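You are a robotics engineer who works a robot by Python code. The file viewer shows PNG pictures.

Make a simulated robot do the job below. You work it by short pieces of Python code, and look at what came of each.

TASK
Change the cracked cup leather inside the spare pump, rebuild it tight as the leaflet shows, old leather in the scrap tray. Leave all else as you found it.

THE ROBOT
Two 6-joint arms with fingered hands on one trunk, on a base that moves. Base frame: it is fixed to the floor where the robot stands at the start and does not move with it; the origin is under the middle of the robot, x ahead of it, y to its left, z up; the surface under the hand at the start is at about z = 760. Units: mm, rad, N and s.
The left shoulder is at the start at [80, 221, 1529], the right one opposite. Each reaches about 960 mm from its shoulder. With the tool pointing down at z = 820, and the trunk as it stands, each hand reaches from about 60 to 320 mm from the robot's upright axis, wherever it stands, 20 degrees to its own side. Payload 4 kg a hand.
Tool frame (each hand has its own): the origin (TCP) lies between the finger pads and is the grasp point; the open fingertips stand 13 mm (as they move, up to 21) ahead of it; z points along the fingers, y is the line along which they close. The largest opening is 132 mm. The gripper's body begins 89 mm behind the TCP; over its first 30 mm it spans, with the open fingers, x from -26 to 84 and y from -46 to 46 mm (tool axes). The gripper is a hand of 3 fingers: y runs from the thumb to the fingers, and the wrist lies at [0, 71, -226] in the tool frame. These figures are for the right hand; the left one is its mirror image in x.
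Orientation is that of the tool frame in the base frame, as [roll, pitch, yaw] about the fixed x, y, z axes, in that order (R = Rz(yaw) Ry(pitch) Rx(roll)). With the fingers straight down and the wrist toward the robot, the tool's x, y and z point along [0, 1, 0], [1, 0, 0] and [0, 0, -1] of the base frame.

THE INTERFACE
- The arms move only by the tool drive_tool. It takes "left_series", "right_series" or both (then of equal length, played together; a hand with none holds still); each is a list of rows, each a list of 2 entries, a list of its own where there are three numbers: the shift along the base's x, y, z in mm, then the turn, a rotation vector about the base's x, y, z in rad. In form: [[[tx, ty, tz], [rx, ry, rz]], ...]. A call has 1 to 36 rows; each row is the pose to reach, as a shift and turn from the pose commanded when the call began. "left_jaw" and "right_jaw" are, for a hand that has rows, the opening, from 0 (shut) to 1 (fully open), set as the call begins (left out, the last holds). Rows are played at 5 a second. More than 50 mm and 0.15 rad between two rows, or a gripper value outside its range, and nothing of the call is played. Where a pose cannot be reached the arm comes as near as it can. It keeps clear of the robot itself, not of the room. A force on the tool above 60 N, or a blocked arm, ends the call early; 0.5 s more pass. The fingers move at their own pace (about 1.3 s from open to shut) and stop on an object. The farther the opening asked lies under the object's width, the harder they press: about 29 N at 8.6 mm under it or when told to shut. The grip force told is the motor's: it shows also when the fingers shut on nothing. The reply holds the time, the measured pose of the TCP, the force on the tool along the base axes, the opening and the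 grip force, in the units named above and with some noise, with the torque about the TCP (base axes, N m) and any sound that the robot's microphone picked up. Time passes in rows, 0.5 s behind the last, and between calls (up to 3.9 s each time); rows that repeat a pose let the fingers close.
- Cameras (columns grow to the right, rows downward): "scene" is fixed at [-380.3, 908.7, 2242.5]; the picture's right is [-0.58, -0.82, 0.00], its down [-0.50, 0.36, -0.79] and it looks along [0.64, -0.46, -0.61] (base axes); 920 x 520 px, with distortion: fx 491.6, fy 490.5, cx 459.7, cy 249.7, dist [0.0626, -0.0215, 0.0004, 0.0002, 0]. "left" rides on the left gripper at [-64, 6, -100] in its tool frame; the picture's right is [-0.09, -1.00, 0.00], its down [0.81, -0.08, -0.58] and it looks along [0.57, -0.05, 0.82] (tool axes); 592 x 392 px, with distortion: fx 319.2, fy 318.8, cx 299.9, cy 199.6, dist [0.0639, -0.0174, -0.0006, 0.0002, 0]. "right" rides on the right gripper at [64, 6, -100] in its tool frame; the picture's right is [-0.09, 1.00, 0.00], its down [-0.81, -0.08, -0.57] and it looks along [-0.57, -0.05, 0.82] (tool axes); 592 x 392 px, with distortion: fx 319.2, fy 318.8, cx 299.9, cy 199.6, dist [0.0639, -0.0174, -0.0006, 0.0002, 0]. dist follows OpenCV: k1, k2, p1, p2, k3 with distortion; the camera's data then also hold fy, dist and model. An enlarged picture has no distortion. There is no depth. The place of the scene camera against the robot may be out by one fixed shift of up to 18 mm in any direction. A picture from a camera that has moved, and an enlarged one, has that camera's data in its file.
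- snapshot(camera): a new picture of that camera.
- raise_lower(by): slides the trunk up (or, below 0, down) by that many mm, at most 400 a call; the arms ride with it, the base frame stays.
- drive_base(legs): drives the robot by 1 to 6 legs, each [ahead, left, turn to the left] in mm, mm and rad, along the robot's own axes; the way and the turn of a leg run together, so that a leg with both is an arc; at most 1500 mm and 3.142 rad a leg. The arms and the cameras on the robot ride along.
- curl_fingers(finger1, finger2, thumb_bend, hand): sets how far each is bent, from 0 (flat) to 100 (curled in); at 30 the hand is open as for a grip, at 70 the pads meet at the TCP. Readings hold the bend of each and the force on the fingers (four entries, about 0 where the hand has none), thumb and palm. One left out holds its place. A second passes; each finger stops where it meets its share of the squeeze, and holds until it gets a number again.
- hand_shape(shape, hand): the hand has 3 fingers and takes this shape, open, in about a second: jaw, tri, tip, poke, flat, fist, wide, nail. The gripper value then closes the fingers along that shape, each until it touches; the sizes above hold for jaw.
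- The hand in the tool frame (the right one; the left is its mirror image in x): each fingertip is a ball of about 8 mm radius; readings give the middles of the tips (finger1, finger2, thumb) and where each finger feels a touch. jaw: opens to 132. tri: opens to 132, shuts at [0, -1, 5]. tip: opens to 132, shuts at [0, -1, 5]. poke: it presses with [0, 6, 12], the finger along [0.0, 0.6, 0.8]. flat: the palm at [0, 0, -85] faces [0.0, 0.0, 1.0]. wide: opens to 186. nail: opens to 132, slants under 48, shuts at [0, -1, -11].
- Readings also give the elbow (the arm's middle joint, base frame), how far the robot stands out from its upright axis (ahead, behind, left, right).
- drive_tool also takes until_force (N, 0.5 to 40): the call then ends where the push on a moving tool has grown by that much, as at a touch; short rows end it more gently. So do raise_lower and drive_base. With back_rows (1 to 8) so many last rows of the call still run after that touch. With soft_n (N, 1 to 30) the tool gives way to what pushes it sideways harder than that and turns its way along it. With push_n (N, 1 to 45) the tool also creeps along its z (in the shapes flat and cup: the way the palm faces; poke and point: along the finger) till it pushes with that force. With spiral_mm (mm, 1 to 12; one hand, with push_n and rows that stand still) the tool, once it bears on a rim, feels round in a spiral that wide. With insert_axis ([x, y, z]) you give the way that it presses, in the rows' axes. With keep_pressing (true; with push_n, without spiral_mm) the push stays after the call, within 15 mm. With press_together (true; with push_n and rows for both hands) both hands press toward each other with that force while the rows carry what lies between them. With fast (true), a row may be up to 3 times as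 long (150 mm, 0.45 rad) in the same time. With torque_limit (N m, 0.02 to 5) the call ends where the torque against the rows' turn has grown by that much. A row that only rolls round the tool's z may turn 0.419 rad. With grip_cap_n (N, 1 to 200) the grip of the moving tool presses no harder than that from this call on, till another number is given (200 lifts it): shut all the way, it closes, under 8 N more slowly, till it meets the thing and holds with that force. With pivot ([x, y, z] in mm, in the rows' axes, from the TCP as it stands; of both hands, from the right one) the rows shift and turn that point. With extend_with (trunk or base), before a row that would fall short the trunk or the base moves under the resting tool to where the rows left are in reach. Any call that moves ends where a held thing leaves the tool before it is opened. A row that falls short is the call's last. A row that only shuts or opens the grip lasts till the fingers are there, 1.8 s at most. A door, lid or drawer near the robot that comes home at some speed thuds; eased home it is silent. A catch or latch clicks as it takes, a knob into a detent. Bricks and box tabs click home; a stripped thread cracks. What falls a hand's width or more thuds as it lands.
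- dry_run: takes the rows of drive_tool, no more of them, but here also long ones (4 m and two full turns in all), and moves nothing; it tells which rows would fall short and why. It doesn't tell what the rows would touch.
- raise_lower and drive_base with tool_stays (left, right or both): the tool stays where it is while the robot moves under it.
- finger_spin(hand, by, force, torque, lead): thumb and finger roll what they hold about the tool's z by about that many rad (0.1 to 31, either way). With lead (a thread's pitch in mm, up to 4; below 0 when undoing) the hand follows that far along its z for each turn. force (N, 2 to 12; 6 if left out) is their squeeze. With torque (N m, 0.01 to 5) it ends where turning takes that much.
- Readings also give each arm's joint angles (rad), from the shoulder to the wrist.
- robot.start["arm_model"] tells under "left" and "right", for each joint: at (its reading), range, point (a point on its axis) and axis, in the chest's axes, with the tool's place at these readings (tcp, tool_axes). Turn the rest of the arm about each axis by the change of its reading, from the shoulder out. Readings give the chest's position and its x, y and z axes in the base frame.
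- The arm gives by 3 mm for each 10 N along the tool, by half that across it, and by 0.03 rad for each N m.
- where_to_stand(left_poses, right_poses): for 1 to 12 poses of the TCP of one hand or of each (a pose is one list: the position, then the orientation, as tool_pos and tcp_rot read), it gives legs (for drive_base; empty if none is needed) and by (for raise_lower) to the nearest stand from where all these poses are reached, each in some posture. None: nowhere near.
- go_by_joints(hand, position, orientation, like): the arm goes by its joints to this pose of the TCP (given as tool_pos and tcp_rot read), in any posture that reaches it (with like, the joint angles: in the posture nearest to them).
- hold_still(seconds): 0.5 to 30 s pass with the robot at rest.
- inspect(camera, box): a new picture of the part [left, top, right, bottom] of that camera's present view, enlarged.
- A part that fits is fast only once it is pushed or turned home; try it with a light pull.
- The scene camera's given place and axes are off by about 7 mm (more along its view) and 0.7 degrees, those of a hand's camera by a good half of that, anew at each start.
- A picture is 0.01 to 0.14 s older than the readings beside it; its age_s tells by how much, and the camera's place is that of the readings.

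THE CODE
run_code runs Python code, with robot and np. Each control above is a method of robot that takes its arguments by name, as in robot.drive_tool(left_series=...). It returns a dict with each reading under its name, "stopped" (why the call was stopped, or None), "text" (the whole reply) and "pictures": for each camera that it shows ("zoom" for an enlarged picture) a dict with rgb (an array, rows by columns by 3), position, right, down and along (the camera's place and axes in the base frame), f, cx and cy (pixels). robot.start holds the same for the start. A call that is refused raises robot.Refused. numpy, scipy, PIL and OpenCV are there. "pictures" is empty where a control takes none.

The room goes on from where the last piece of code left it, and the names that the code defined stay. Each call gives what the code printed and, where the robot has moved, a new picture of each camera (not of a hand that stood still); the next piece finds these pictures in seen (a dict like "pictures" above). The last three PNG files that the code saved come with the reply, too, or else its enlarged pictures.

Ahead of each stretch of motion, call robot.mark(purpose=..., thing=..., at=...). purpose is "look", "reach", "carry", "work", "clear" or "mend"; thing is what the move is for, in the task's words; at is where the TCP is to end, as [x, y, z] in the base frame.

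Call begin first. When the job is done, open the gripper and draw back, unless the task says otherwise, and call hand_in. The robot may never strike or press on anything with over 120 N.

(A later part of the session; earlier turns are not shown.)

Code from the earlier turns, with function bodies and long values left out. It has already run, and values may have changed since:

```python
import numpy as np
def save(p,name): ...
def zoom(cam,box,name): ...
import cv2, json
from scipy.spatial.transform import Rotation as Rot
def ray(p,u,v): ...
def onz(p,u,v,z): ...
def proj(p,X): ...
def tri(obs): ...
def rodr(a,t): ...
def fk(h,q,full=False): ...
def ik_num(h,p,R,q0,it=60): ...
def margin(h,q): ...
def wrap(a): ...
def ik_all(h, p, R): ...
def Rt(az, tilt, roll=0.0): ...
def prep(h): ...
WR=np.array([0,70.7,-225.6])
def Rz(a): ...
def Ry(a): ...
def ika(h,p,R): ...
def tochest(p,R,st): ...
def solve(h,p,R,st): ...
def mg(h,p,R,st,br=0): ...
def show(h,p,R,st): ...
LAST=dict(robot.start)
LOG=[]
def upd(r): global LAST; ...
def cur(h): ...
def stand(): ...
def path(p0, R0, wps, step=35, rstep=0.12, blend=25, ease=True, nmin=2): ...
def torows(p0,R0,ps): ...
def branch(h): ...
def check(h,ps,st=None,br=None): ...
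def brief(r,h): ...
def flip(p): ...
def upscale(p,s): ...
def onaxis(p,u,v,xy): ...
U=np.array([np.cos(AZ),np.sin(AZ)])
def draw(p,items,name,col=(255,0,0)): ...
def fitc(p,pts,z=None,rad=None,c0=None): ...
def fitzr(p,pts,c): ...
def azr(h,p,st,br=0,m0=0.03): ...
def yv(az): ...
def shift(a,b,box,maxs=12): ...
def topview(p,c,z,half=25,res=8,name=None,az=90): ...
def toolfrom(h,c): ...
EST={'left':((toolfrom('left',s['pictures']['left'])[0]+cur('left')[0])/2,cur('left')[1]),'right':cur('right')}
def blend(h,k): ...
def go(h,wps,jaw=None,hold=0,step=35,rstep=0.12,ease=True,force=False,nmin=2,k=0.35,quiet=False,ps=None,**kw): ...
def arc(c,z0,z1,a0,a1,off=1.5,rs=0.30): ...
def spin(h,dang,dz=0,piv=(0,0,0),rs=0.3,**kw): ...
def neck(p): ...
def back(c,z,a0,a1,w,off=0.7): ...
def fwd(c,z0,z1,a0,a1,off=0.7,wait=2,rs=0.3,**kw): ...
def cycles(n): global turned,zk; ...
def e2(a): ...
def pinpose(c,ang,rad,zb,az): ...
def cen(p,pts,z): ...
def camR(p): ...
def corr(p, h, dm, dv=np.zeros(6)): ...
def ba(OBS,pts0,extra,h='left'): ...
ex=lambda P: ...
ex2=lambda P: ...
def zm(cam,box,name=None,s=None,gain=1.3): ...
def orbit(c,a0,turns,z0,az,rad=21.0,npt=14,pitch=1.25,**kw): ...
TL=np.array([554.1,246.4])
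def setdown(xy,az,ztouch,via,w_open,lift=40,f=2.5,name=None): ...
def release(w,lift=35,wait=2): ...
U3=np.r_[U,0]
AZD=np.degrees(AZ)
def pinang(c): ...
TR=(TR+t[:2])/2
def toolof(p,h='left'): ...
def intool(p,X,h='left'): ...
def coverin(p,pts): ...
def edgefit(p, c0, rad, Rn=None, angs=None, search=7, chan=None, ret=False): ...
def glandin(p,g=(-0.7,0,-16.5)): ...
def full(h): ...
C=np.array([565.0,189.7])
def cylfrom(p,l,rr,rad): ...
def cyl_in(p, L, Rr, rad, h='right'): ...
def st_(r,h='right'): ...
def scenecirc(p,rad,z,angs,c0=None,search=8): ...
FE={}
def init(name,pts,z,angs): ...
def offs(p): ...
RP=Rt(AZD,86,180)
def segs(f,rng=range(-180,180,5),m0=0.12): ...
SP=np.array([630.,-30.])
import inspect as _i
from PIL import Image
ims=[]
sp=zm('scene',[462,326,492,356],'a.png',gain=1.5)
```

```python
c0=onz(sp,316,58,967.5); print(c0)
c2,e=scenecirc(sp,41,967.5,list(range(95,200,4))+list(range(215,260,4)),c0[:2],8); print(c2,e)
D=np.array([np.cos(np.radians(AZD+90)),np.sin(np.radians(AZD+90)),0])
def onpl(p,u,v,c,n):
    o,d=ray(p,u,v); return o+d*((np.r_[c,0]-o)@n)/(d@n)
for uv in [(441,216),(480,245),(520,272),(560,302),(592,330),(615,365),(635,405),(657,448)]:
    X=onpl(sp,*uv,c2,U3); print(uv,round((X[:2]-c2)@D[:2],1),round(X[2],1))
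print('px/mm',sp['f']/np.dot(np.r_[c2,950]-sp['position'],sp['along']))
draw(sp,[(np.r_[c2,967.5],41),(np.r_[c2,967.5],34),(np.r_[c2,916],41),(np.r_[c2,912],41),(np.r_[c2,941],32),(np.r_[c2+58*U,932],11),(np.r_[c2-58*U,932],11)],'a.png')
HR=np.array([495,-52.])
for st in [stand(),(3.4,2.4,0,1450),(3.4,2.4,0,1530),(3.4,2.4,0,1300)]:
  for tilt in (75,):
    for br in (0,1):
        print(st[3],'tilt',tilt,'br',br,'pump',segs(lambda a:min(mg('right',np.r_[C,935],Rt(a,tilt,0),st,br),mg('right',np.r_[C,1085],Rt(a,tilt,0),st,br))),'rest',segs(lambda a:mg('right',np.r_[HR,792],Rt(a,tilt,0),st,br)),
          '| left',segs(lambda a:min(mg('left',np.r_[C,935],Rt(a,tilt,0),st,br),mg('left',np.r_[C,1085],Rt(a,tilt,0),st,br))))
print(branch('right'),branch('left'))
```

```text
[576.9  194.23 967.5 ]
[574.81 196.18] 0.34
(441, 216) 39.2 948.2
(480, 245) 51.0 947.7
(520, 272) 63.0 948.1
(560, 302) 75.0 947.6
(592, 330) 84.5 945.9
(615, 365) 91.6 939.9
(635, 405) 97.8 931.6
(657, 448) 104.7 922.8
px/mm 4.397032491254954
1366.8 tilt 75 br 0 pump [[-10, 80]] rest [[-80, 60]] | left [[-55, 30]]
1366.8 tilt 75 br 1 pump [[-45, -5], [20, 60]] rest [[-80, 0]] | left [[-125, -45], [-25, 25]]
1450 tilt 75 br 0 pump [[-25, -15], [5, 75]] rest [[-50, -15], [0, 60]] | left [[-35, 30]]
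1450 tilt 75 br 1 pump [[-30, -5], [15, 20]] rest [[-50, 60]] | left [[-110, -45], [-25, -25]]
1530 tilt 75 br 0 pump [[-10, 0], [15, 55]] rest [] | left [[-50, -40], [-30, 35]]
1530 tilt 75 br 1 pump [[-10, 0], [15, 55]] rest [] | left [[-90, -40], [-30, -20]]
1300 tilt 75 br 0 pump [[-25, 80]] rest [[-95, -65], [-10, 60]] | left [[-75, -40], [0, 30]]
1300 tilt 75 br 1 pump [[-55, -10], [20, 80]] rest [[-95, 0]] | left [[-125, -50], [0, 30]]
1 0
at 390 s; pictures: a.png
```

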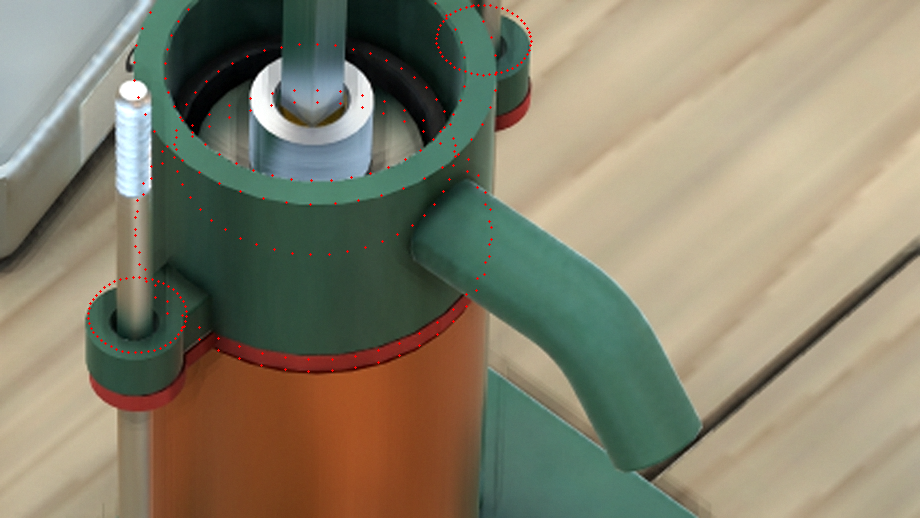

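```python
import types
LAST.pop('pictures',None); LAST.pop('arm_model',None)
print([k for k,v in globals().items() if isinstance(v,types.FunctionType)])
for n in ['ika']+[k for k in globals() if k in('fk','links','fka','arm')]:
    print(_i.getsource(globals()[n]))
```

```text
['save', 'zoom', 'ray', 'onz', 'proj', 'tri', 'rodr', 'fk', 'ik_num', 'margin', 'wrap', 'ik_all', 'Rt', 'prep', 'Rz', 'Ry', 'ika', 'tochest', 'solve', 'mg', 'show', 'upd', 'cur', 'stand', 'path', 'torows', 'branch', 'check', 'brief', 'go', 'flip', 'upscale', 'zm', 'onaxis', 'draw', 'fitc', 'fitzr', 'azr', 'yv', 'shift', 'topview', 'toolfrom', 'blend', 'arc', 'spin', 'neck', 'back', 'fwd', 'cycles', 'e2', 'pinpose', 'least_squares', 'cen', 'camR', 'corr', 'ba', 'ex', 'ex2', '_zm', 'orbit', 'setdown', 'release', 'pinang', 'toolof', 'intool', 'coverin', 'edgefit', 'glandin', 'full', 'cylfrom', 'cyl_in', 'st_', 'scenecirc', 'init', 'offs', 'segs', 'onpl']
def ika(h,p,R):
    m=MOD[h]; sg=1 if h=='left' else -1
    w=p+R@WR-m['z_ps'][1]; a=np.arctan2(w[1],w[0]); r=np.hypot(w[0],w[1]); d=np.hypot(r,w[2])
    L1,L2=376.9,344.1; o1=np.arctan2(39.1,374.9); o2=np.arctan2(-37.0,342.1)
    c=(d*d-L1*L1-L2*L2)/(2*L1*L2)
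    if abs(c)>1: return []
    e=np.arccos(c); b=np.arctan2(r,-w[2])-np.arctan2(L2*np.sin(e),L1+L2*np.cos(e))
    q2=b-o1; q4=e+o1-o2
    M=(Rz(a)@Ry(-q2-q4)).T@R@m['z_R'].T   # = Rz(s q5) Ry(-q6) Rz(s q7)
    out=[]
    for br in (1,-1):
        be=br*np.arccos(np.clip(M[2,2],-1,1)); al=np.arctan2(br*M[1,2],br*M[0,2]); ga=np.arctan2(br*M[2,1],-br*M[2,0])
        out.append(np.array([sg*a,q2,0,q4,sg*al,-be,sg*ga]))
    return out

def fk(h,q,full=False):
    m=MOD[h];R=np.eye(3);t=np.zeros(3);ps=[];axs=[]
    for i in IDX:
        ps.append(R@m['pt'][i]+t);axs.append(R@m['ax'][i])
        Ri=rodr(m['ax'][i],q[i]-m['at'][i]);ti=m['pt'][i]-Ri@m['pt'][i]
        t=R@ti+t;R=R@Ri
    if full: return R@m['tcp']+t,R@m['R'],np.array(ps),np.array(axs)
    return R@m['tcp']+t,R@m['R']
at 390 s; pictures: none, as the robot has not moved
```

```python
def armpts(h,p,R,st,br):
    s=solve(h,p,R,st)
    if not s: return None
    _,_,ps,_=fk(h,s[br],True); Q=Rz(st[2]); ps=ps@Q.T+[st[0],st[1],st[3]]
    w=np.array(p)+R@WR
    return ps[1],ps[2],w
def segd(a,b,c,d,n=25):
    A=a+np.linspace(0,1,n)[:,None]*(b-a);B=c+np.linspace(0,1,n)[:,None]*(d-c)
    return np.linalg.norm(A[:,None]-B[None],axis=2).min()
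def clear(h,p,R,st,br,obs=None):
    a=armpts(h,p,R,st,br)
    if a is None: return -1
    s,e,w=a; palm=np.array(p)+R@[0,0,-100]
    obs=obs or [(np.r_[TL,780],np.r_[TL,1006]),(np.r_[TR,780],np.r_[TR,1006])]
    return min(min(segd(e,w,*o),segd(w,palm,*o),segd(s,e,*o)) for o in obs)
print(WR)
for T in [(780,150,790),(790,110,790)]:
  for h,roll in [('left',0),('right',180)]:
    for cz in (1200,1280,1366,1450):
      st=(3.4,2.4,0,cz)
      for tilt in (30,45,60):
        for br in (0,1):
            f=lambda a:(mg(h,T,Rt(a,tilt,roll),st,br) if clear(h,T,Rt(a,tilt,roll),st,br)>75 else -1)
            s=segs(f,m0=0.05)
            if s: print(T[:2],h,cz,'tilt',tilt,'br',br,s)
```

```text
[   0.    70.7 -225.6]
(780, 150) left 1200 tilt 45 br 0 [[25, 40]]
(780, 150) left 1200 tilt 45 br 1 [[25, 40]]
(780, 150) left 1200 tilt 60 br 0 [[15, 40]]
(780, 150) left 1200 tilt 60 br 1 [[15, 35]]
(780, 150) left 1280 tilt 45 br 0 [[25, 25]]
(780, 150) left 1280 tilt 45 br 1 [[25, 25]]
(780, 150) left 1280 tilt 60 br 0 [[15, 25]]
(780, 150) left 1280 tilt 60 br 1 [[15, 20]]
(780, 150) right 1200 tilt 30 br 0 [[60, 85]]
(780, 150) right 1200 tilt 30 br 1 [[60, 65]]
(780, 150) right 1200 tilt 45 br 0 [[55, 90]]
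(780, 150) right 1200 tilt 45 br 1 [[55, 60], [85, 90]]
(780, 150) right 1200 tilt 60 br 0 [[50, 80]]
(780, 150) right 1200 tilt 60 br 1 [[50, 55], [75, 85]]
(780, 150) right 1280 tilt 45 br 0 [[55, 70]]
(780, 150) right 1280 tilt 45 br 1 [[55, 65]]
(780, 150) right 1280 tilt 60 br 0 [[50, 65]]
(780, 150) right 1280 tilt 60 br 1 [[50, 60]]
(790, 110) left 1200 tilt 30 br 0 [[20, 25]]
(790, 110) left 1200 tilt 30 br 1 [[20, 25]]
(790, 110) left 1200 tilt 45 br 0 [[5, 30]]
(790, 110) left 1200 tilt 45 br 1 [[5, 30]]
(790, 110) left 1200 tilt 60 br 0 [[0, 30]]
(790, 110) left 1200 tilt 60 br 1 [[0, 30]]
(790, 110) left 1280 tilt 45 br 0 [[5, 20]]
(790, 110) left 1280 tilt 45 br 1 [[5, 20]]
(790, 110) left 1280 tilt 60 br 0 [[0, 20]]
(790, 110) left 1280 tilt 60 br 1 [[0, 15]]
(790, 110) right 1200 tilt 30 br 0 [[40, 90]]
(790, 110) right 1200 tilt 30 br 1 [[40, 60]]
(790, 110) right 1200 tilt 45 br 0 [[40, 90]]
(790, 110) right 1200 tilt 45 br 1 [[40, 55], [85, 90]]
(790, 110) right 1200 tilt 60 br 0 [[35, 80]]
(790, 110) right 1200 tilt 60 br 1 [[35, 55], [70, 85]]
(790, 110) right 1280 tilt 45 br 0 [[40, 70]]
(790, 110) right 1280 tilt 45 br 1 [[40, 60]]
(790, 110) right 1280 tilt 60 br 0 [[35, 70]]
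(790, 110) right 1280 tilt 60 br 1 [[35, 55], [70, 70]]
at 390 s; pictures: none, as the robot has not moved
```

```python
def rep(st):
    print('stand',st)
    for br in (0,1):
        m=lambda h,p,R:mg(h,p,R,st,br)
        print('  br',br,'head',segs(lambda a:min(m('right',np.r_[C,935],Rt(a,75,0)),m('right',np.r_[C,1085],Rt(a,75,0))),m0=.08),
          'rest',segs(lambda a:min(m('right',np.r_[HR,792],Rt(a,75,0)),m('right',np.r_[HR,900],Rt(a,75,0))),m0=.08),
          'pis0',segs(lambda a:min(m('right',np.r_[C,1015],Rt(a,88,0)),m('right',np.r_[C,1230],Rt(a,88,0))),m0=.08),
          'pis180',segs(lambda a:min(m('right',np.r_[C,1015],Rt(a,86,180)),m('right',np.r_[C,1230],Rt(a,86,180))),m0=.08))
        print('       SP0',segs(lambda a:m('right',np.r_[SP[:2],960],Rt(a,88,0)),m0=.08),'SP180',segs(lambda a:m('right',np.r_[SP[:2],960],Rt(a,86,180)),m0=.08),
          'lea',segs(lambda a:min(m('right',np.r_[SP[:2],785],Rt(a,30,180)),m('right',np.r_[SP[:2],1030],Rt(a,30,180))),m0=.08),
          'tray',segs(lambda a:m('right',(790,115,790),Rt(a,30,180)),m0=.08))
for st in [(3.4,2.4,0,1366),(3.4,2.4,0,1290),(3.4,2.4,0,1220),(100,2.4,0,1366),(100,2.4,0,1290),(170,2.4,0,1366)]: rep(st)
s=full('scene') if False else robot.snapshot(camera='scene')['pictures']['scene']
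z=zm('scene',[440,330,640,520],'a.png',gain=1.3)
```

```text
stand (3.4, 2.4, 0, 1366)
  br 0 head [[-15, 85]] rest [[-80, -80], [-20, 60]] pis0 [[-15, 85]] pis180 [[-5, 100]]
       SP0 [[-75, -75], [-20, 65]] SP180 [[-25, 65], [115, 115]] lea [[5, 85], [135, 140]] tray []
  br 1 head [[-45, -5], [20, 60]] rest [[-80, 0]] pis0 [[-50, -5], [20, 50]] pis180 [[20, 60], [85, 130]]
       SP0 [[-75, 0]] SP180 [[30, 45], [55, 115]] lea [[5, 50], [100, 140]] tray []
stand (3.4, 2.4, 0, 1290)
  br 0 head [[-30, 85]] rest [[-10, 55]] pis0 [[-40, 85]] pis180 [[-5, 120]]
       SP0 [[-50, 65]] SP180 [[-25, 90]] lea [[20, 90], [145, 155]] tray []
  br 1 head [[-60, -5], [20, 85]] rest [[-100, -15], [0, 10]] pis0 [[-60, -5], [20, 85]] pis180 [[-5, 60], [85, 140]]
       SP0 [[-85, -20], [-5, 50]] SP180 [[-20, 45], [55, 125]] lea [[20, 50], [100, 155]] tray []
stand (3.4, 2.4, 0, 1220)
  br 0 head [[-40, 85]] rest [[-30, 55]] pis0 [[-55, 85]] pis180 [[-5, 135]]
       SP0 [[-75, 65]] SP180 [[-25, 110]] lea [[35, 95]] tray [[30, 85]]
  br 1 head [[-65, -10], [20, 85]] rest [[-105, -15], [0, 55]] pis0 [[-65, -5], [25, 85]] pis180 [[-5, 55], [90, 145]]
       SP0 [[-95, -20], [-5, 65]] SP180 [[-25, 40], [60, 135]] lea [[35, 50], [100, 145]] tray [[30, 60]]
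stand (100, 2.4, 0, 1366)
  br 0 head [[-10, 85]] rest [[-95, -85], [5, 55]] pis0 [[-15, 90]] pis180 [[5, 110]]
       SP0 [[-95, -90], [-10, 60]] SP180 [[-15, 65], [135, 140]] lea [[20, 90], [145, 155]] tray [[25, 95]]
  br 1 head [[-60, 0], [25, 75]] rest [[-95, 10]] pis0 [[-60, 5], [30, 65]] pis180 [[15, 65], [90, 155]]
       SP0 [[-95, 0]] SP180 [[40, 140]] lea [[20, 50], [100, 155]] tray [[25, 65], [95, 95]]
stand (100, 2.4, 0, 1290)
  br 0 head [[-30, 85]] rest [[0, 55]] pis0 [[-45, 90]] pis180 [[5, 140]]
       SP0 [[-60, 60]] SP180 [[-15, 105]] lea [[35, 95]] tray [[5, 100], [120, 120]]
  br 1 head [[-70, 0], [30, 85]] rest [[-90, -5]] pis0 [[-70, 0], [30, 90]] pis180 [[5, 65], [90, 165]]
       SP0 [[-105, -15], [0, 60]] SP180 [[-15, 45], [60, 150]] lea [[35, 50], [100, 140]] tray [[5, 65], [100, 120]]
stand (170, 2.4, 0, 1366)
  br 0 head [[-5, 90]] rest [[-80, -80], [0, 5], [15, 55]] pis0 [[-70, -70], [-15, 95]] pis180 [[10, 120], [175, 175]]
       SP0 [[0, 60]] SP180 [[-10, 60]] lea [[30, 90]] tray [[0, 100], [120, 130]]
  br 1 head [[-65, 10], [30, 85]] rest [[-80, 10]] pis0 [[-70, 10], [35, 75]] pis180 [[10, 70], [95, 175]]
       SP0 [[-100, -5]] SP180 [[50, 150]] lea [[30, 55], [100, 150]] tray [[0, 70], [105, 130]]
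at 390 s; pictures: a.png
```

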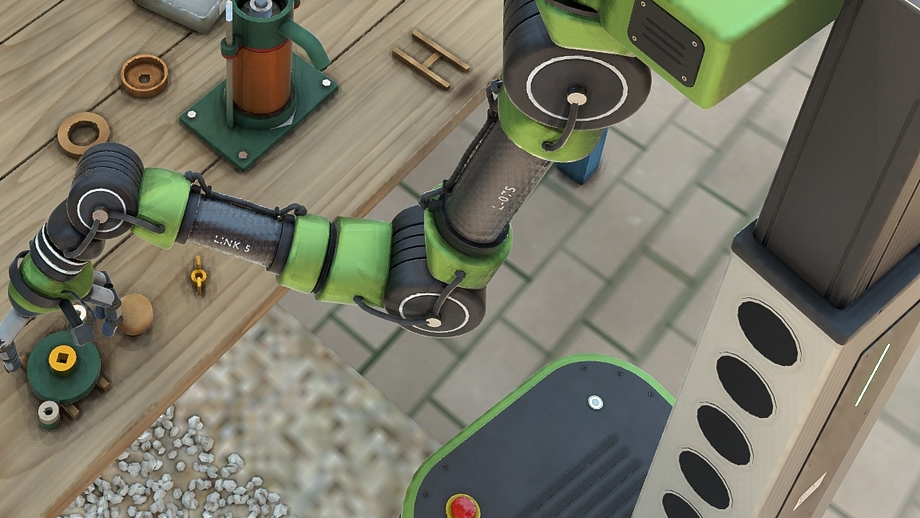

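```python
def azmax(st,tilt,br=0):
    ok=[a for a in np.arange(60,110,1.) if min(mg('right',np.r_[C,931],Rt(a,tilt,-8),st,br),mg('right',np.r_[C,1085],Rt(a,tilt,-8),st,br))>0.06]
    return (min(ok),max(ok)) if ok else None
for st in [(3.4,2.4,0,1366),(3.4,2.4,0,1290),(3.4,2.4,0,1220),(100,2.4,0,1366),(100,-80,0,1366),(110,-80,0,1320),(100,-150,0,1366)]:
    print(st,[(t,azmax(st,t)) for t in (55,62,70,78)])
    print('    left new leather',[segs(lambda a:min(mg('left',(690,294,775),Rt(a,30,0),st,br),mg('left',(690,294,1050),Rt(a,30,0),st,br),mg('left',np.r_[SP[:2],1050],Rt(a,30,0),st,br),mg('left',np.r_[SP[:2],790],Rt(a,30,0),st,br)),m0=.08) for br in (0,1)])
print([onz(z,u,v,759.7).round(0) for u,v in [(500,60),(300,255),(20,510)]])
print('H',[onz(z,u,v,770).round(0) for u,v in [(394,49),(450,86),(414,32),(470,68)]])
print('blue leg',[onz(z,u,v,0).round(0) for u,v in [(583,183),(562,168),(600,160)]])
print('base',[onz(z,u,v,250).round(0) for u,v in [(575,356),(410,490)]])
```

```text
(3.4, 2.4, 0, 1366) [(55, (np.float64(60.0), np.float64(73.0))), (62, (np.float64(60.0), np.float64(78.0))), (70, (np.float64(60.0), np.float64(82.0))), (78, (np.float64(60.0), np.float64(86.0)))]
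    left new leather [[[-60, -10]], [[-20, -10]]]
(3.4, 2.4, 0, 1290) [(55, (np.float64(60.0), np.float64(67.0))), (62, (np.float64(60.0), np.float64(74.0))), (70, (np.float64(60.0), np.float64(80.0))), (78, (np.float64(60.0), np.float64(84.0)))]
    left new leather [[[-65, -25]], [[-115, -105]]]
(3.4, 2.4, 0, 1220) [(55, (np.float64(60.0), np.float64(62.0))), (62, (np.float64(60.0), np.float64(70.0))), (70, (np.float64(60.0), np.float64(78.0))), (78, (np.float64(60.0), np.float64(84.0)))]
    left new leather [[[-70, -40]], [[-130, -105]]]
(100, 2.4, 0, 1366) [(55, (np.float64(60.0), np.float64(73.0))), (62, (np.float64(60.0), np.float64(79.0))), (70, (np.float64(60.0), np.float64(84.0))), (78, (np.float64(60.0), np.float64(88.0)))]
    left new leather [[[-60, -25]], [[-125, -105]]]
(100, -80, 0, 1366) [(55, (np.float64(60.0), np.float64(83.0))), (62, (np.float64(60.0), np.float64(89.0))), (70, (np.float64(60.0), np.float64(93.0))), (78, (np.float64(60.0), np.float64(97.0)))]
    left new leather [[[-50, -20]], [[-120, -95]]]
(110, -80, 0, 1320) [(55, (np.float64(60.0), np.float64(80.0))), (62, (np.float64(60.0), np.float64(86.0))), (70, (np.float64(60.0), np.float64(92.0))), (78, (np.float64(60.0), np.float64(96.0)))]
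    left new leather [[[-50, -35]], [[-110, -95]]]
(100, -150, 0, 1366) [(55, (np.float64(60.0), np.float64(93.0))), (62, (np.float64(60.0), np.float64(97.0))), (70, (np.float64(60.0), np.float64(101.0))), (78, (np.float64(60.0), np.float64(97.0)))]
    left new leather [[[-45, -15]], [[-100, -90]]]
[array([ 442., -123.,  760.]), array([360., 292., 760.]), array([291., 715., 760.])]
H [array([537.,  -8., 770.]), array([442., -28., 770.]), array([544., -52., 770.]), array([450., -72., 770.])]
blue leg [array([ 546., -567.,    0.]), array([ 594., -559.,    0.]), array([ 564., -634.,    0.])]
base [array([ 229., -159.,  250.]), array([224., 182., 250.])]
at 390 s; pictures: none, as the robot has not moved
```

```python
p,R=EST['right']
R2=Rot.from_rotvec([0.0,3.0/200,0]).as_matrix()@R
robot.mark(purpose='mend',thing='piston rod',at=[564.5,184,1015])
r=go('right',[(p+[0,0,-4],R2,3),(p+[0,0,-20],R2,5),(np.r_[p[:2],1020],R2,5),(np.r_[p[:2],1012],R2,3)],k=0.0,until_force=3.0); st_(r)
b=zm('scene',[445,303,495,350],'a.png',gain=1.4)
```

```text
rows 23 margin 0.79 err [-0.8  0.1  3.1] [ 3. -4. -2.]
t 395.7 stop stopped in row 23 (right hand): the force on the tool changed by as much as was asked; the commanded pose now lies on the row's line, as far along as the tool got | pos [ 564.3  183.6 1015.1] x [ 0.01 -0.07 -1.  ] z [-0.19  0.98 -0.07] F [-0.1, 0.9, -3.8] T [-0.03, 0.03, -0.01] w 7.6 gf 29.0 ff [12.9, 13.1, 0.0, 0.1, 26.0, 0.1]
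   > right joints allow a turn about the tool's z of: [2.443, -2.269]
   > stopped in row 23 (right hand): the force on the tool changed by as much as was asked; the commanded pose now lies on the row's line, as far along as the tool got
   tips [[11.8, 8.6, 3.4], [-12.8, 8.3, 4.4], [0.9, -13.2, 4.3]] mean None
at 396 s; pictures: scene, right, a.png
```

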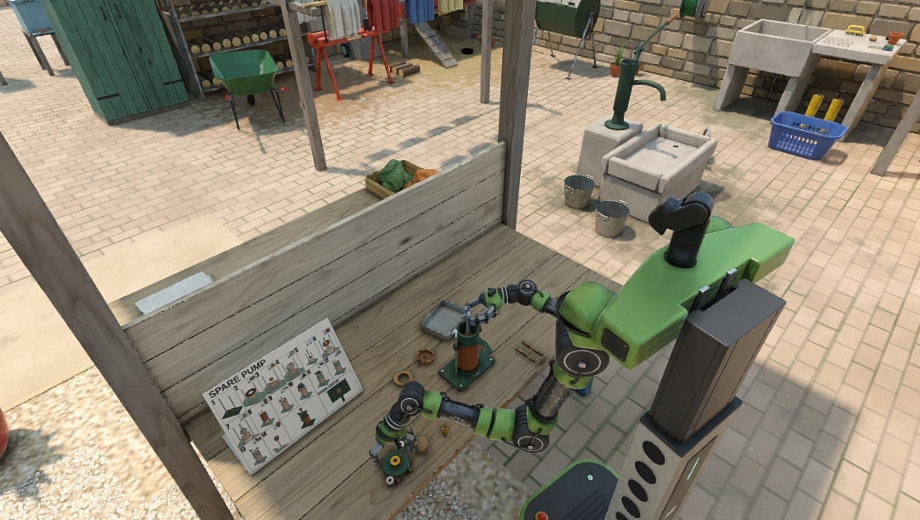

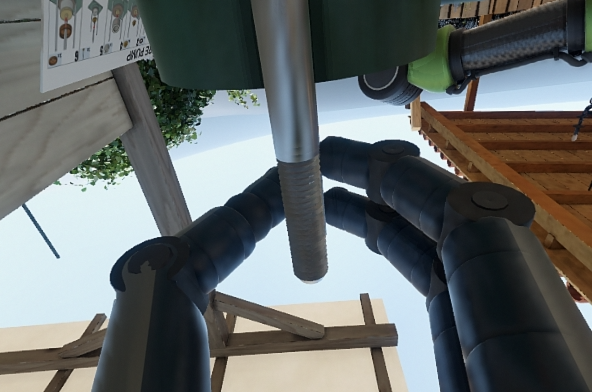

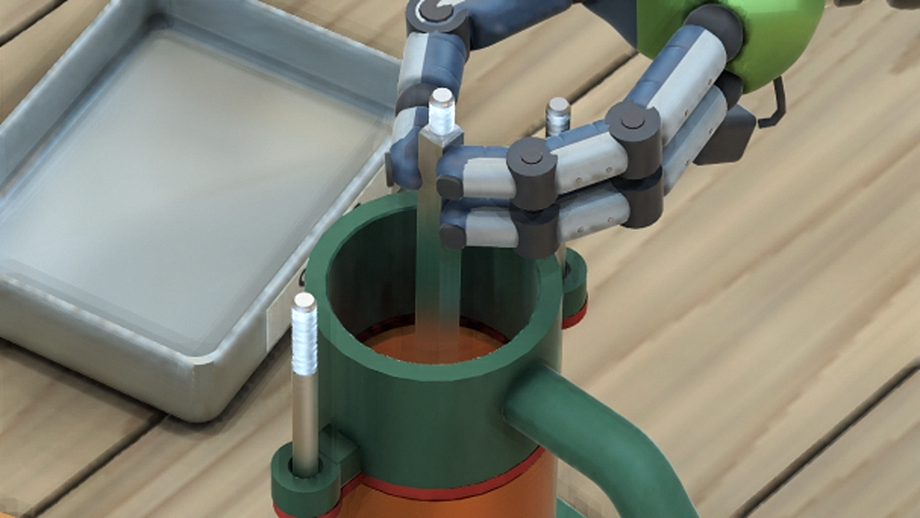

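```python
ST2=(103,-108,0,1366)
AH=97;TI=72;RO=-8
RH=Rt(AH,TI,RO)
dH=np.array([np.cos(np.radians(AH)),np.sin(np.radians(AH)),0])
def jpath(h,qa,qb,st,n=12):
    out=[]
    for t in np.linspace(0,1,n):
        p,R=fk(h,qa+t*(qb-qa)); out.append((Rz(st[2])@p+[st[0],st[1],st[3]],Rz(st[2])@R))
    return out
pret=np.r_[C-U*125,1030]+[100,-110,0]
qa=solve('right',pret,RP,ST2)[1]
ppre=np.r_[C,931]-RH[:,2]*150
qb=solve('right',ppre,RH,ST2)[0]
print(qa.round(2),qb.round(2),ppre,[mg('right',np.r_[C,z],RH,ST2,0).round(2) for z in (931,1085)],mg('right',ppre,RH,ST2,0))
for p,R in jpath('right',qa,qb,ST2): print(p.round(0),R[:,2].round(2),R[:,0].round(2))
for br in (0,):
    m=lambda h,p,R:mg(h,p,R,ST2,br)
    for SPx in [(690,-30),(670,-50)]:
      print(SPx,'rest',segs(lambda a:min(m('right',np.r_[HR,786],Rt(a,TI,RO)),m('right',np.r_[HR,900],Rt(a,TI,RO))),m0=.08),
      'pis0',segs(lambda a:min(m('right',np.r_[C,1015],Rt(a,88,0)),m('right',np.r_[C,1180],Rt(a,88,0))),m0=.08),
      'pis180',segs(lambda a:min(m('right',np.r_[C,1015],Rt(a,86,180)),m('right',np.r_[C,1180],Rt(a,86,180))),m0=.08),
      'SP0',segs(lambda a:m('right',np.r_[SPx,960],Rt(a,88,0)),m0=.08),'SP180',segs(lambda a:m('right',np.r_[SPx,960],Rt(a,86,180)),m0=.08),
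      'lea',segs(lambda a:min(m('right',np.r_[SPx,780],Rt(a,30,180)),m('right',np.r_[SPx,1030],Rt(a,30,180))),m0=.08),
      'tray',segs(lambda a:m('right',(790,115,780),Rt(a,30,180)),m0=.08),
      'left',segs(lambda a:min(m('left',np.r_[SPx,780],Rt(a,30,0)),m('left',np.r_[SPx,1030],Rt(a,30,0))),m0=.08))
for a in (-70,-60,-50,-40): print(a,mg('left',(690,294,772),Rt(a,30,0),stand(),0).round(2),clear('left',(690,294,772),Rt(a,30,0),stand(),0).round(0))
```

```text
[-0.11  0.28  0.    1.48 -1.77  0.97  0.22] [-0.34  0.41  0.    1.32  1.28 -2.11  0.09] [582.39  48.1  977.35] [np.float64(0.2), np.float64(0.07)] -0.10573776210389063
[ 689.  -43. 1031.] [-0.18  0.98 -0.07] [ 0.02 -0.07 -1.  ]
[ 739.  -49. 1103.] [0.02 0.97 0.25] [ 0.02  0.25 -0.97]
[ 789.  -83. 1153.] [0.24 0.83 0.51] [ 0.    0.52 -0.85]
[ 838. -130. 1168.] [0.47 0.6  0.64] [-0.03  0.74 -0.67]
[ 878. -171. 1144.] [0.69 0.36 0.62] [-0.06  0.89 -0.45]
[ 904. -189. 1089.] [0.88 0.19 0.44] [-0.1   0.97 -0.21]
[ 906. -177. 1019.] [0.98 0.13 0.17] [-0.14  0.99  0.03]
[ 881. -135.  954.] [ 0.97  0.22 -0.13] [-0.17  0.95  0.26]
[828. -73. 912.] [ 0.83  0.41 -0.38] [-0.2   0.85  0.48]
[753. -11. 904.] [ 0.58  0.65 -0.49] [-0.21  0.71  0.67]
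[667.  34. 929.] [ 0.25  0.85 -0.47] [-0.21  0.52  0.83]
[582.  48. 977.] [-0.12  0.94 -0.31] [-0.18  0.29  0.94]
(690, -30) rest [[10, 75]] pis0 [[0, 100]] pis180 [[5, 110], [145, 145]] SP0 [[-60, -60], [-10, 75]] SP180 [[-15, 75], [125, 125]] lea [[15, 100], [145, 145]] tray [] left [[-155, -135], [-85, -10]]
(670, -50) rest [[10, 75]] pis0 [[0, 100]] pis180 [[5, 110], [145, 145]] SP0 [[-70, -65], [-10, 75]] SP180 [[-15, 75], [130, 130]] lea [[20, 95], [145, 155]] tray [] left [[-155, -140], [-85, -10]]
-70 -0.12 115.0
-60 0.14 101.0
-50 0.48 84.0
-40 0.77 64.0
at 396 s; pictures: none, as the robot has not moved
```

```python
for x in (120,160,190):
  for y in (-70,-110,-150):
   for cz in (1366,1330):
    st=(x,y,0,cz); m=lambda h,p,R:mg(h,p,R,st,0)
    SPx=(690,-30)
    print(st,'head',azmax(st,72),'rest',segs(lambda a:min(m('right',np.r_[HR,786],Rt(a,TI,RO)),m('right',np.r_[HR,900],Rt(a,TI,RO))),m0=.08),
      'pis0',segs(lambda a:min(m('right',np.r_[C,1015],Rt(a,88,0)),m('right',np.r_[C,1180],Rt(a,88,0))),m0=.08),
      'pis180',segs(lambda a:min(m('right',np.r_[C,1015],Rt(a,86,180)),m('right',np.r_[C,1180],Rt(a,86,180))),m0=.08)[:1],
      'lea',segs(lambda a:min(m('right',np.r_[SPx,780],Rt(a,30,180)),m('right',np.r_[SPx,1030],Rt(a,30,180))),m0=.08)[:1],
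      'tray',segs(lambda a:m('right',(790,115,778),Rt(a,30,180)),m0=.08)[:1],
      'left',segs(lambda a:min(m('left',np.r_[SPx,780],Rt(a,30,0)),m('left',np.r_[SPx,1030],Rt(a,30,0))),m0=.08)[-1:])
```

```text
(120, -70, 0, 1366) head (np.float64(60.0), np.float64(94.0)) rest [[15, 70]] pis0 [[-5, 95]] pis180 [[10, 115]] lea [[20, 95]] tray [[55, 80]] left [[-85, -15]]
(120, -70, 0, 1330) head (np.float64(60.0), np.float64(93.0)) rest [[5, 65]] pis0 [[-20, 95]] pis180 [[10, 125]] lea [[25, 95]] tray [[35, 100]] left [[-90, -20]]
(120, -110, 0, 1366) head (np.float64(60.0), np.float64(98.0)) rest [[15, 75]] pis0 [[0, 100]] pis180 [[10, 115]] lea [[20, 100]] tray [] left [[-85, -10]]
(120, -110, 0, 1330) head (np.float64(60.0), np.float64(97.0)) rest [[5, 75]] pis0 [[-10, 100]] pis180 [[10, 125]] lea [[25, 100]] tray [[60, 80]] left [[-85, -15]]
(120, -150, 0, 1366) head (np.float64(60.0), np.float64(102.0)) rest [[15, 80]] pis0 [[5, 105]] pis180 [[10, 110]] lea [[20, 100]] tray [] left [[-80, -5]]
(120, -150, 0, 1330) head (np.float64(60.0), np.float64(101.0)) rest [[5, 80]] pis0 [[-5, 105]] pis180 [[10, 120]] lea [[25, 105]] tray [] left [[-80, -15]]
(160, -70, 0, 1366) head (np.float64(60.0), np.float64(96.0)) rest [[5, 10], [20, 70]] pis0 [[-5, 100]] pis180 [[10, 120]] lea [[25, 95]] tray [[30, 100]] left [[-90, -20]]
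(160, -70, 0, 1330) head (np.float64(60.0), np.float64(95.0)) rest [[15, 70]] pis0 [[-20, 100]] pis180 [[10, 130]] lea [[30, 100]] tray [[20, 105]] left [[-90, -25]]
(160, -110, 0, 1366) head (np.float64(60.0), np.float64(100.0)) rest [[-80, -80], [20, 75]] pis0 [[0, 105]] pis180 [[15, 120]] lea [[25, 100]] tray [[50, 90]] left [[-85, -15]]
(160, -110, 0, 1330) head (np.float64(60.0), np.float64(99.0)) rest [[15, 75]] pis0 [[-10, 105]] pis180 [[15, 130]] lea [[30, 105]] tray [[35, 105]] left [[-85, -20]]
(160, -150, 0, 1366) head (np.float64(60.0), np.float64(104.0)) rest [[25, 85]] pis0 [[-30, -30], [5, 105]] pis180 [[15, 115]] lea [[25, 105]] tray [] left [[-80, -10]]
(160, -150, 0, 1330) head (np.float64(60.0), np.float64(103.0)) rest [[15, 80]] pis0 [[-5, 105]] pis180 [[15, 125]] lea [[30, 105]] tray [[55, 90]] left [[-80, -20]]
(190, -70, 0, 1366) head (np.float64(60.0), np.float64(97.0)) rest [[5, 15], [25, 70]] pis0 [[-5, 100]] pis180 [[15, 125]] lea [[25, 100]] tray [[20, 105]] left [[-90, -20]]
(190, -70, 0, 1330) head (np.float64(60.0), np.float64(96.0)) rest [[20, 70]] pis0 [[-20, 100]] pis180 [[15, 135]] lea [[35, 100]] tray [[10, 105]] left [[-90, -30]]
(190, -110, 0, 1366) head (np.float64(60.0), np.float64(101.0)) rest [[15, 80]] pis0 [[0, 105]] pis180 [[15, 125]] lea [[30, 105]] tray [[35, 105]] left [[-85, -20]]
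(190, -110, 0, 1330) head (np.float64(60.0), np.float64(100.0)) rest [[20, 75]] pis0 [[-10, 105]] pis180 [[15, 135]] lea [[35, 105]] tray [[25, 105]] left [[-85, -25]]
(190, -150, 0, 1366) head (np.float64(60.0), np.float64(105.0)) rest [[-70, -70], [25, 85]] pis0 [[5, 110]] pis180 [[15, 120]] lea [[30, 105]] tray [[55, 95]] left [[-80, -15]]
(190, -150, 0, 1330) head (np.float64(60.0), np.float64(104.0)) rest [[20, 85]] pis0 [[-5, 110]] pis180 [[15, 130]] lea [[35, 110]] tray [[40, 110]] left [[-80, -20]]
at 396 s; pictures: none, as the robot has not moved
```

```python
SOFF=np.array([574.81,196.18])-C; print('scene offset',SOFF)
uv=proj(robot.snapshot(camera='scene')['pictures']['scene'],np.r_[np.array([690,294])+SOFF,770])[0]; print(uv)
L0=zm('scene',[uv[0]-14,uv[1]-14,uv[0]+14,uv[1]+14],'a.png',gain=1.4)
print(L0['f']/np.dot(np.r_[700,300,770]-L0['position'],L0['along']))
```

```text
scene offset [9.81 6.48]
[425.62 356.48]
4.06089981599687
at 396 s; pictures: a.png
```

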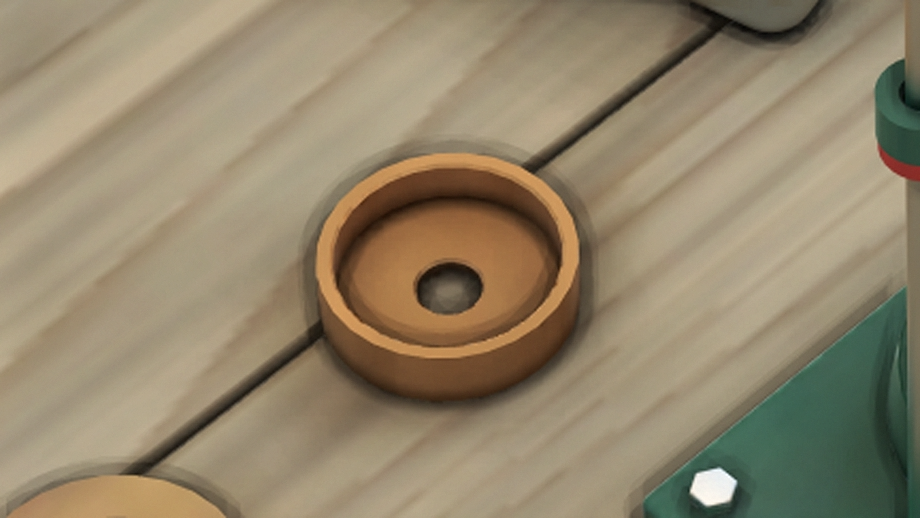

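```python
c0=onz(L0,448,255,775.7)
cl,e=scenecirc(L0,32.4,775.7,list(range(0,360,5)),c0[:2],6); print(cl,e,cl-SOFF)
# scene offset at table level, from the base boss
print('barrel foot (scene)',FE['barrel'][3]-C,FE['foot'][3]-C)
LN=cl-SOFF
for t in (18,):
  for a in (-70,-65,-60,-55,-50): print(t,a,[mg('left',np.r_[LN,z],Rt(a,t,0),stand(),0).round(2) for z in (776,860)],[clear('left',np.r_[LN,z],Rt(a,t,0),stand(),0).round(0) for z in (776,860)])
```

```text
[700.02 302.05] 0.81 [690.21 295.57]
barrel foot (scene) [13.63  4.6 ] [11.11  3.68]
18 -70 [np.float64(0.01), np.float64(0.07)] [np.float64(79.0), np.float64(100.0)]
18 -65 [np.float64(0.16), np.float64(0.19)] [np.float64(72.0), np.float64(96.0)]
18 -60 [np.float64(0.3), np.float64(0.31)] [np.float64(65.0), np.float64(90.0)]
18 -55 [np.float64(0.45), np.float64(0.42)] [np.float64(58.0), np.float64(85.0)]
18 -50 [np.float64(0.59), np.float64(0.54)] [np.float64(51.0), np.float64(81.0)]
at 396 s; pictures: none, as the robot has not moved
```

```python
def go2(pl,pr,jl=None,jr=None,k=0.35,**kw):
    n=max(len(pl),len(pr)); pl=list(pl)+[pl[-1]]*(n-len(pl)); pr=list(pr)+[pr[-1]]*(n-len(pr)); a={}
    for h,ps,j in (('left',pl,jl),('right',pr,jr)):
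        m=check(h,ps)
        if m.min()<0: print(h,m); raise RuntimeError('joint margin')
        a[h+'_series']=torows(*EST[h],ps)
        if j is not None: a[h+'_jaw']=float(j)
    r=upd(robot.drive_tool(**a,**kw))
    for h,ps in (('left',pl),('right',pr)):
        if r['stopped']: EST[h]=cur(h)
        else: print(h,'err',cur(h)[0]-ps[-1][0]); EST[h]=ps[-1]; blend(h,k)
        brief(r,h)
    return r
RL=Rt(-65,18,0); dL=np.array([np.cos(np.radians(-65)),np.sin(np.radians(-65)),0])
pre=np.r_[LN,830]-dL*10
pl_=path(*EST['left'],[((470,540,875),Rt(-25,6,0)),((620,400,875),Rt(-55,15,0)),(pre,RL)],step=38)
p,R=EST['right']; p=p+[0,0,-0.8]
pr_=[(p,R)]*3+path(p,R,[(p-U3*85+[0,0,4],R),(p-U3*125+[0,0,15],RP)],step=25)
print([clear('left',*x,stand(),0).round(0) for x in pl_],check('left',pl_).round(2))
print([clear('left',*x,stand(),0,[(np.r_[C,780],np.r_[C,967]),(np.r_[C,948],np.r_[C+105*D[:2],940])]).round(0) for x in pl_])
robot.mark(purpose='reach',thing='new cup leather',at=pre.tolist())
r=go2(pl_,pr_,jl=86/132,jr=60/132)
LA=full('left'); save(LA,'b.png')
LZ=zm('left',[170,60,430,260],'a.png',gain=1.3)
```

```text
[np.float64(313.0), np.float64(300.0), np.float64(288.0), np.float64(271.0), np.float64(252.0), np.float64(230.0), np.float64(208.0), np.float64(188.0), np.float64(171.0), np.float64(149.0), np.float64(126.0), np.float64(101.0), np.float64(89.0)] [0.49 0.43 0.38 0.34 0.32 0.29 0.25 0.22 0.17 0.17 0.17 0.16 0.16]
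[np.float64(314.0), np.float64(306.0), np.float64(299.0), np.float64(289.0), np.float64(276.0), np.float64(264.0), np.float64(251.0), np.float64(239.0), np.float64(228.0), np.float64(209.0), np.float64(188.0), np.float64(169.0), np.float64(158.0)]
left err [ 2.22 -1.03 -2.4 ]
t 398.9 stop None | pos [688.2 303.6 827.6] x [ 0.4  -0.86  0.31] z [ 0.13 -0.28 -0.95] F [0.7, 0.3, 0.5] T [0.01, 0.03, -0.03] w 85.3 gf 0.1 ff [0.0, 0.1, 0.0, 0.0, 0.1, 0.0]
   > left joints allow a turn about the tool's z of: [0.0, -2.269]
   > right joints allow a turn about the tool's z of: [1.92, -1.92]
right err [-0.02 -2.41  2.2 ]
t 398.9 stop None | pos [ 587.7   58.4 1031.5] x [ 0.01 -0.07 -1.  ] z [-0.19  0.98 -0.07] F [0.4, 1.2, 0.5] T [0.01, 0.0, 0.02] w 59.5 gf 0.1 ff [0.0, 0.1, 0.0, 0.1, 0.0, 0.1]
   > left joints allow a turn about the tool's z of: [0.0, -2.269]
   > right joints allow a turn about the tool's z of: [1.92, -1.92]
at 399 s; pictures: scene, right, left, b.png, a.png
```

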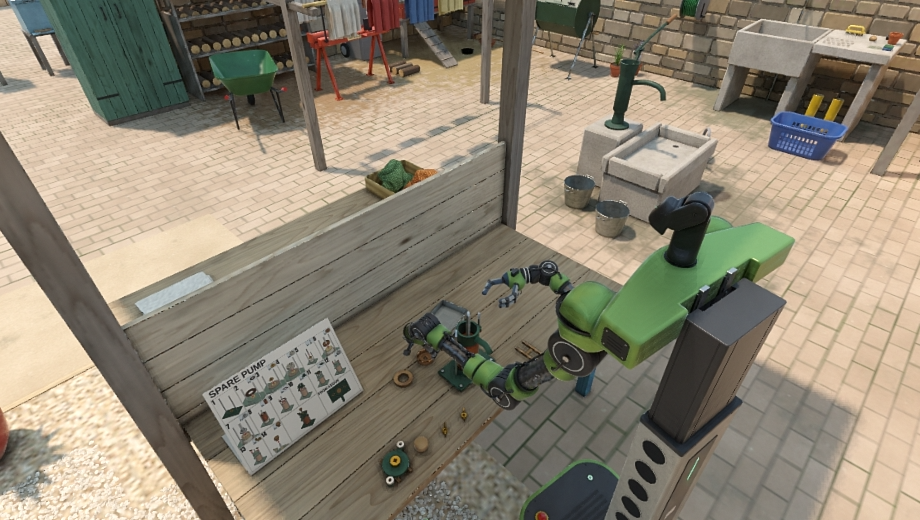

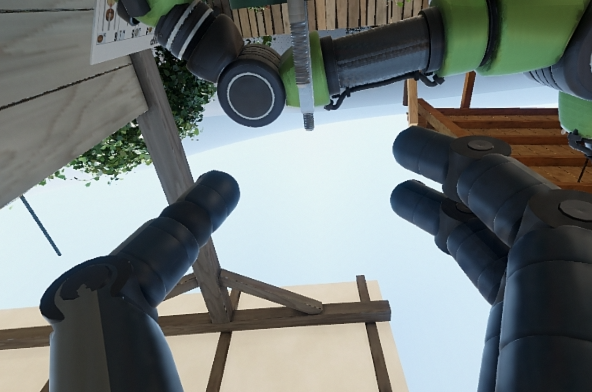

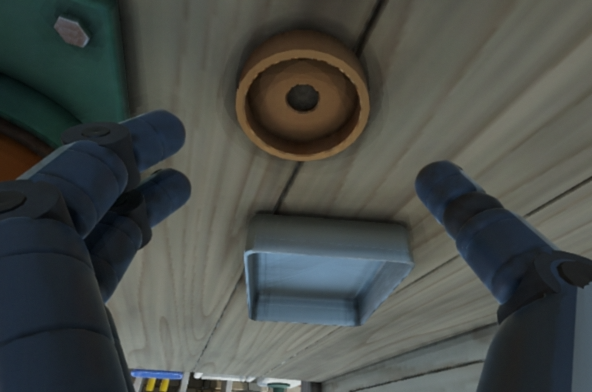

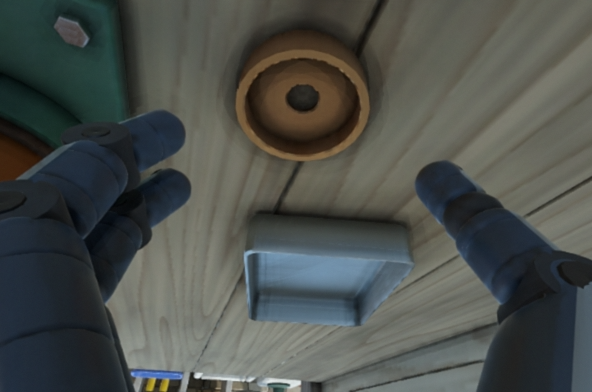

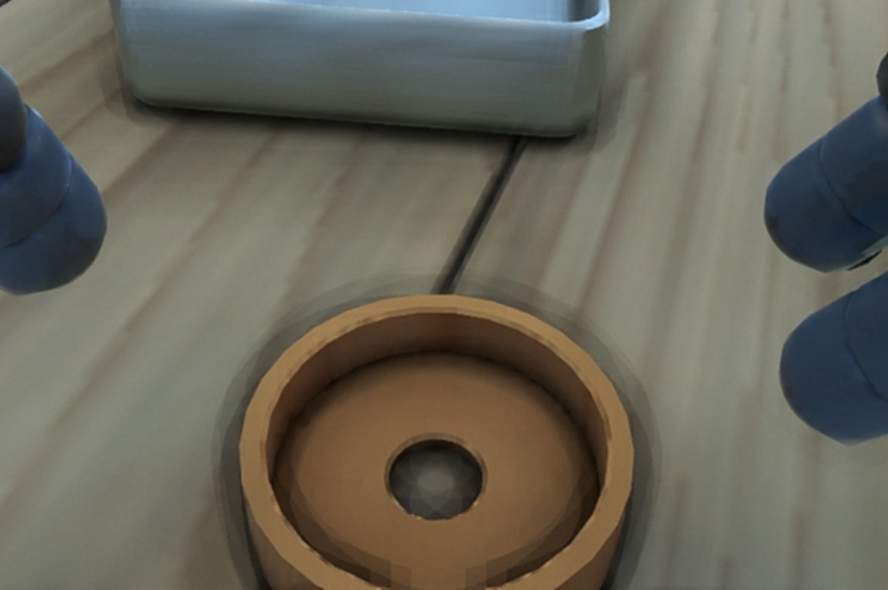

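```python
res=[]
for i in range(3):
    LZ=zm('left',[200,10,410,180],'a.png' if i==0 else None,gain=1.3)
    c,e=edgefit(LZ,np.r_[LN,775.7],32.4,angs=range(-160,40,5),search=14)
    c2_,e2_=edgefit(LZ,c,28.4,angs=range(0,360,5),search=4)
    print(c,e,c2_,e2_,'tool',toolof(LZ)[0],intool(LZ,c))
draw(LZ,[(c,32.4),(c2_,28.4),(c2_-[0,0,12],8.3)],'a.png')
print(EST['left'][0],LAST['left_fingertips'],LAST['left_shape'])
print('tray',[onz(LA,u,v,z).round(0) for u,v,z in [(252,213,759.7),(404,221,759.7),(246,251,790),(412,263,790),(250,319,790),(360,325,790)]])
a=zm('scene',[400,300,520,400],'b.png',gain=1.3)
```

```text
[693.76 288.47 766.96] 1.22 [695.29 285.55 763.04] 0.43 tool [689.86 304.13 828.63] [-3.89  3.03 63.56]
[692.89 289.17 768.26] 1.14 [693.28 287.8  766.45] 0.83 tool [689.86 304.13 828.63] [-4.45  3.52 62.01]
[690.22 293.49 772.94] 1.34 [690.57 293.48 772.52] 0.78 tool [689.86 304.13 828.63] [-7.8   4.13 56.01]
[686.76 304.27 829.16] [[-11.5, 50.8, 4.7], [12.3, 50.7, 5.2], [0.0, -50.8, 4.4]] tip
tray [array([713., 179., 760.]), array([822., 233., 760.]), array([715., 172., 790.]), array([833., 224., 790.]), array([783.,  18., 790.]), array([901.,  72., 790.])]
at 399 s; pictures: a.png, b.png
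```

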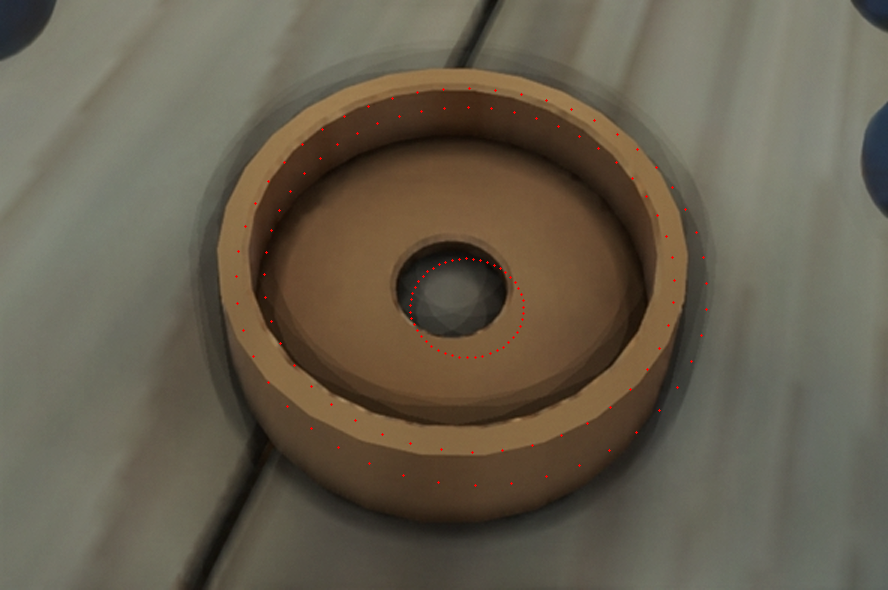

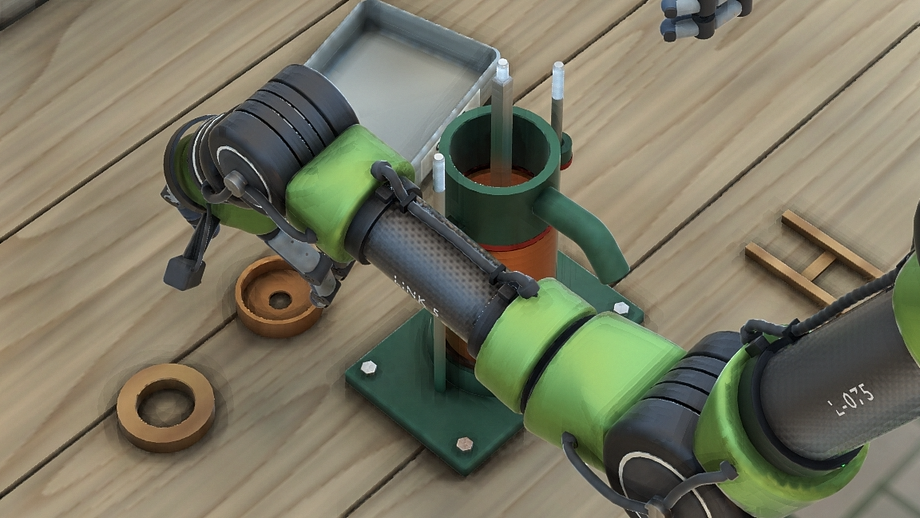

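```python
x,e=fitc(LZ,[(219,258),(687,258),(455,68),(455,454),(290,115),(622,115)],z=775.7); print(x,e)
c,e=edgefit(LZ,np.r_[x[:2],775.7],32.4,angs=range(-170,45,5),search=5)
c2_,e2_=edgefit(LZ,c,28.3,angs=range(0,360,5),search=4)
print(c,e,c2_,e2_,intool(LZ,c))
draw(LZ,[(c,32.4),(c2_,28.3),(c2_-[0,0,12],8.3),(np.r_[c[:2],759.7],32.4)],'a.png')
```

```text
[693.36 292.44  32.59] 1.17
[693.64 292.77 775.07] 0.28 [693.68 292.75 774.23] 0.32 [-5.15  1.33 54.63]
at 399 s; pictures: a.png
```

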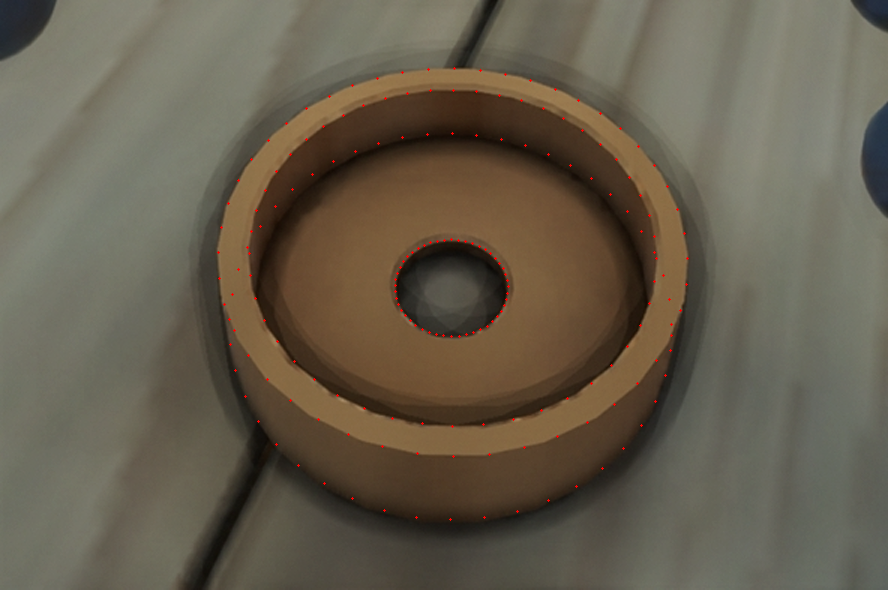

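```python
p,R=EST['left']; rim=p+R@np.array([-5.15,1.33,54.63]); print(rim)
tg=rim-[0,0,3.6]-RL@np.array([0,0.9,5]); print(tg, clear('left',tg,RL,stand(),0))
robot.mark(purpose='reach',thing='new cup leather',at=tg.tolist())
r=go('left',[(tg+[0,0,22],RL,14),(tg,RL,5)],until_force=2.5,jaw=82/132); st_(r,'left')
LZ=zm('left',[130,60,470,320],'a.png',gain=1.3)
a=zm('scene',[405,320,475,385],'b.png',gain=1.3)
```

```text
[690.56 292.84 775.61]
[690.72 294.62 776.76] 71.07652889143911
rows 8 margin 0.16 err [ 0.08 -0.42  0.84] [-1.  4.  0.]
t 401.9 stop stopped in row 8 (left hand): the force on the tool changed by as much as was asked; the commanded pose now lies on the row's line, as far along as the tool got | pos [690.8 294.2 777.6] x [ 0.4  -0.86  0.31] z [ 0.13 -0.28 -0.95] F [0.4, -0.2, 0.3] T [-0.04, 0.07, -0.01] w 81.9 gf 0.0 ff [0.6, 0.1, 0.0, 0.1, 0.1, 0.0]
   > left joints allow a turn about the tool's z of: [0.0, -1.745]
   > stopped in row 8 (left hand): the force on the tool changed by as much as was asked; the commanded pose now lies on the row's line, as far along as the tool got
   tips [[-11.4, 49.1, 5.4], [11.5, 48.7, 4.8], [0.4, -50.5, 3.8]] mean None
at 402 s; pictures: scene, left, a.png, b.png
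```

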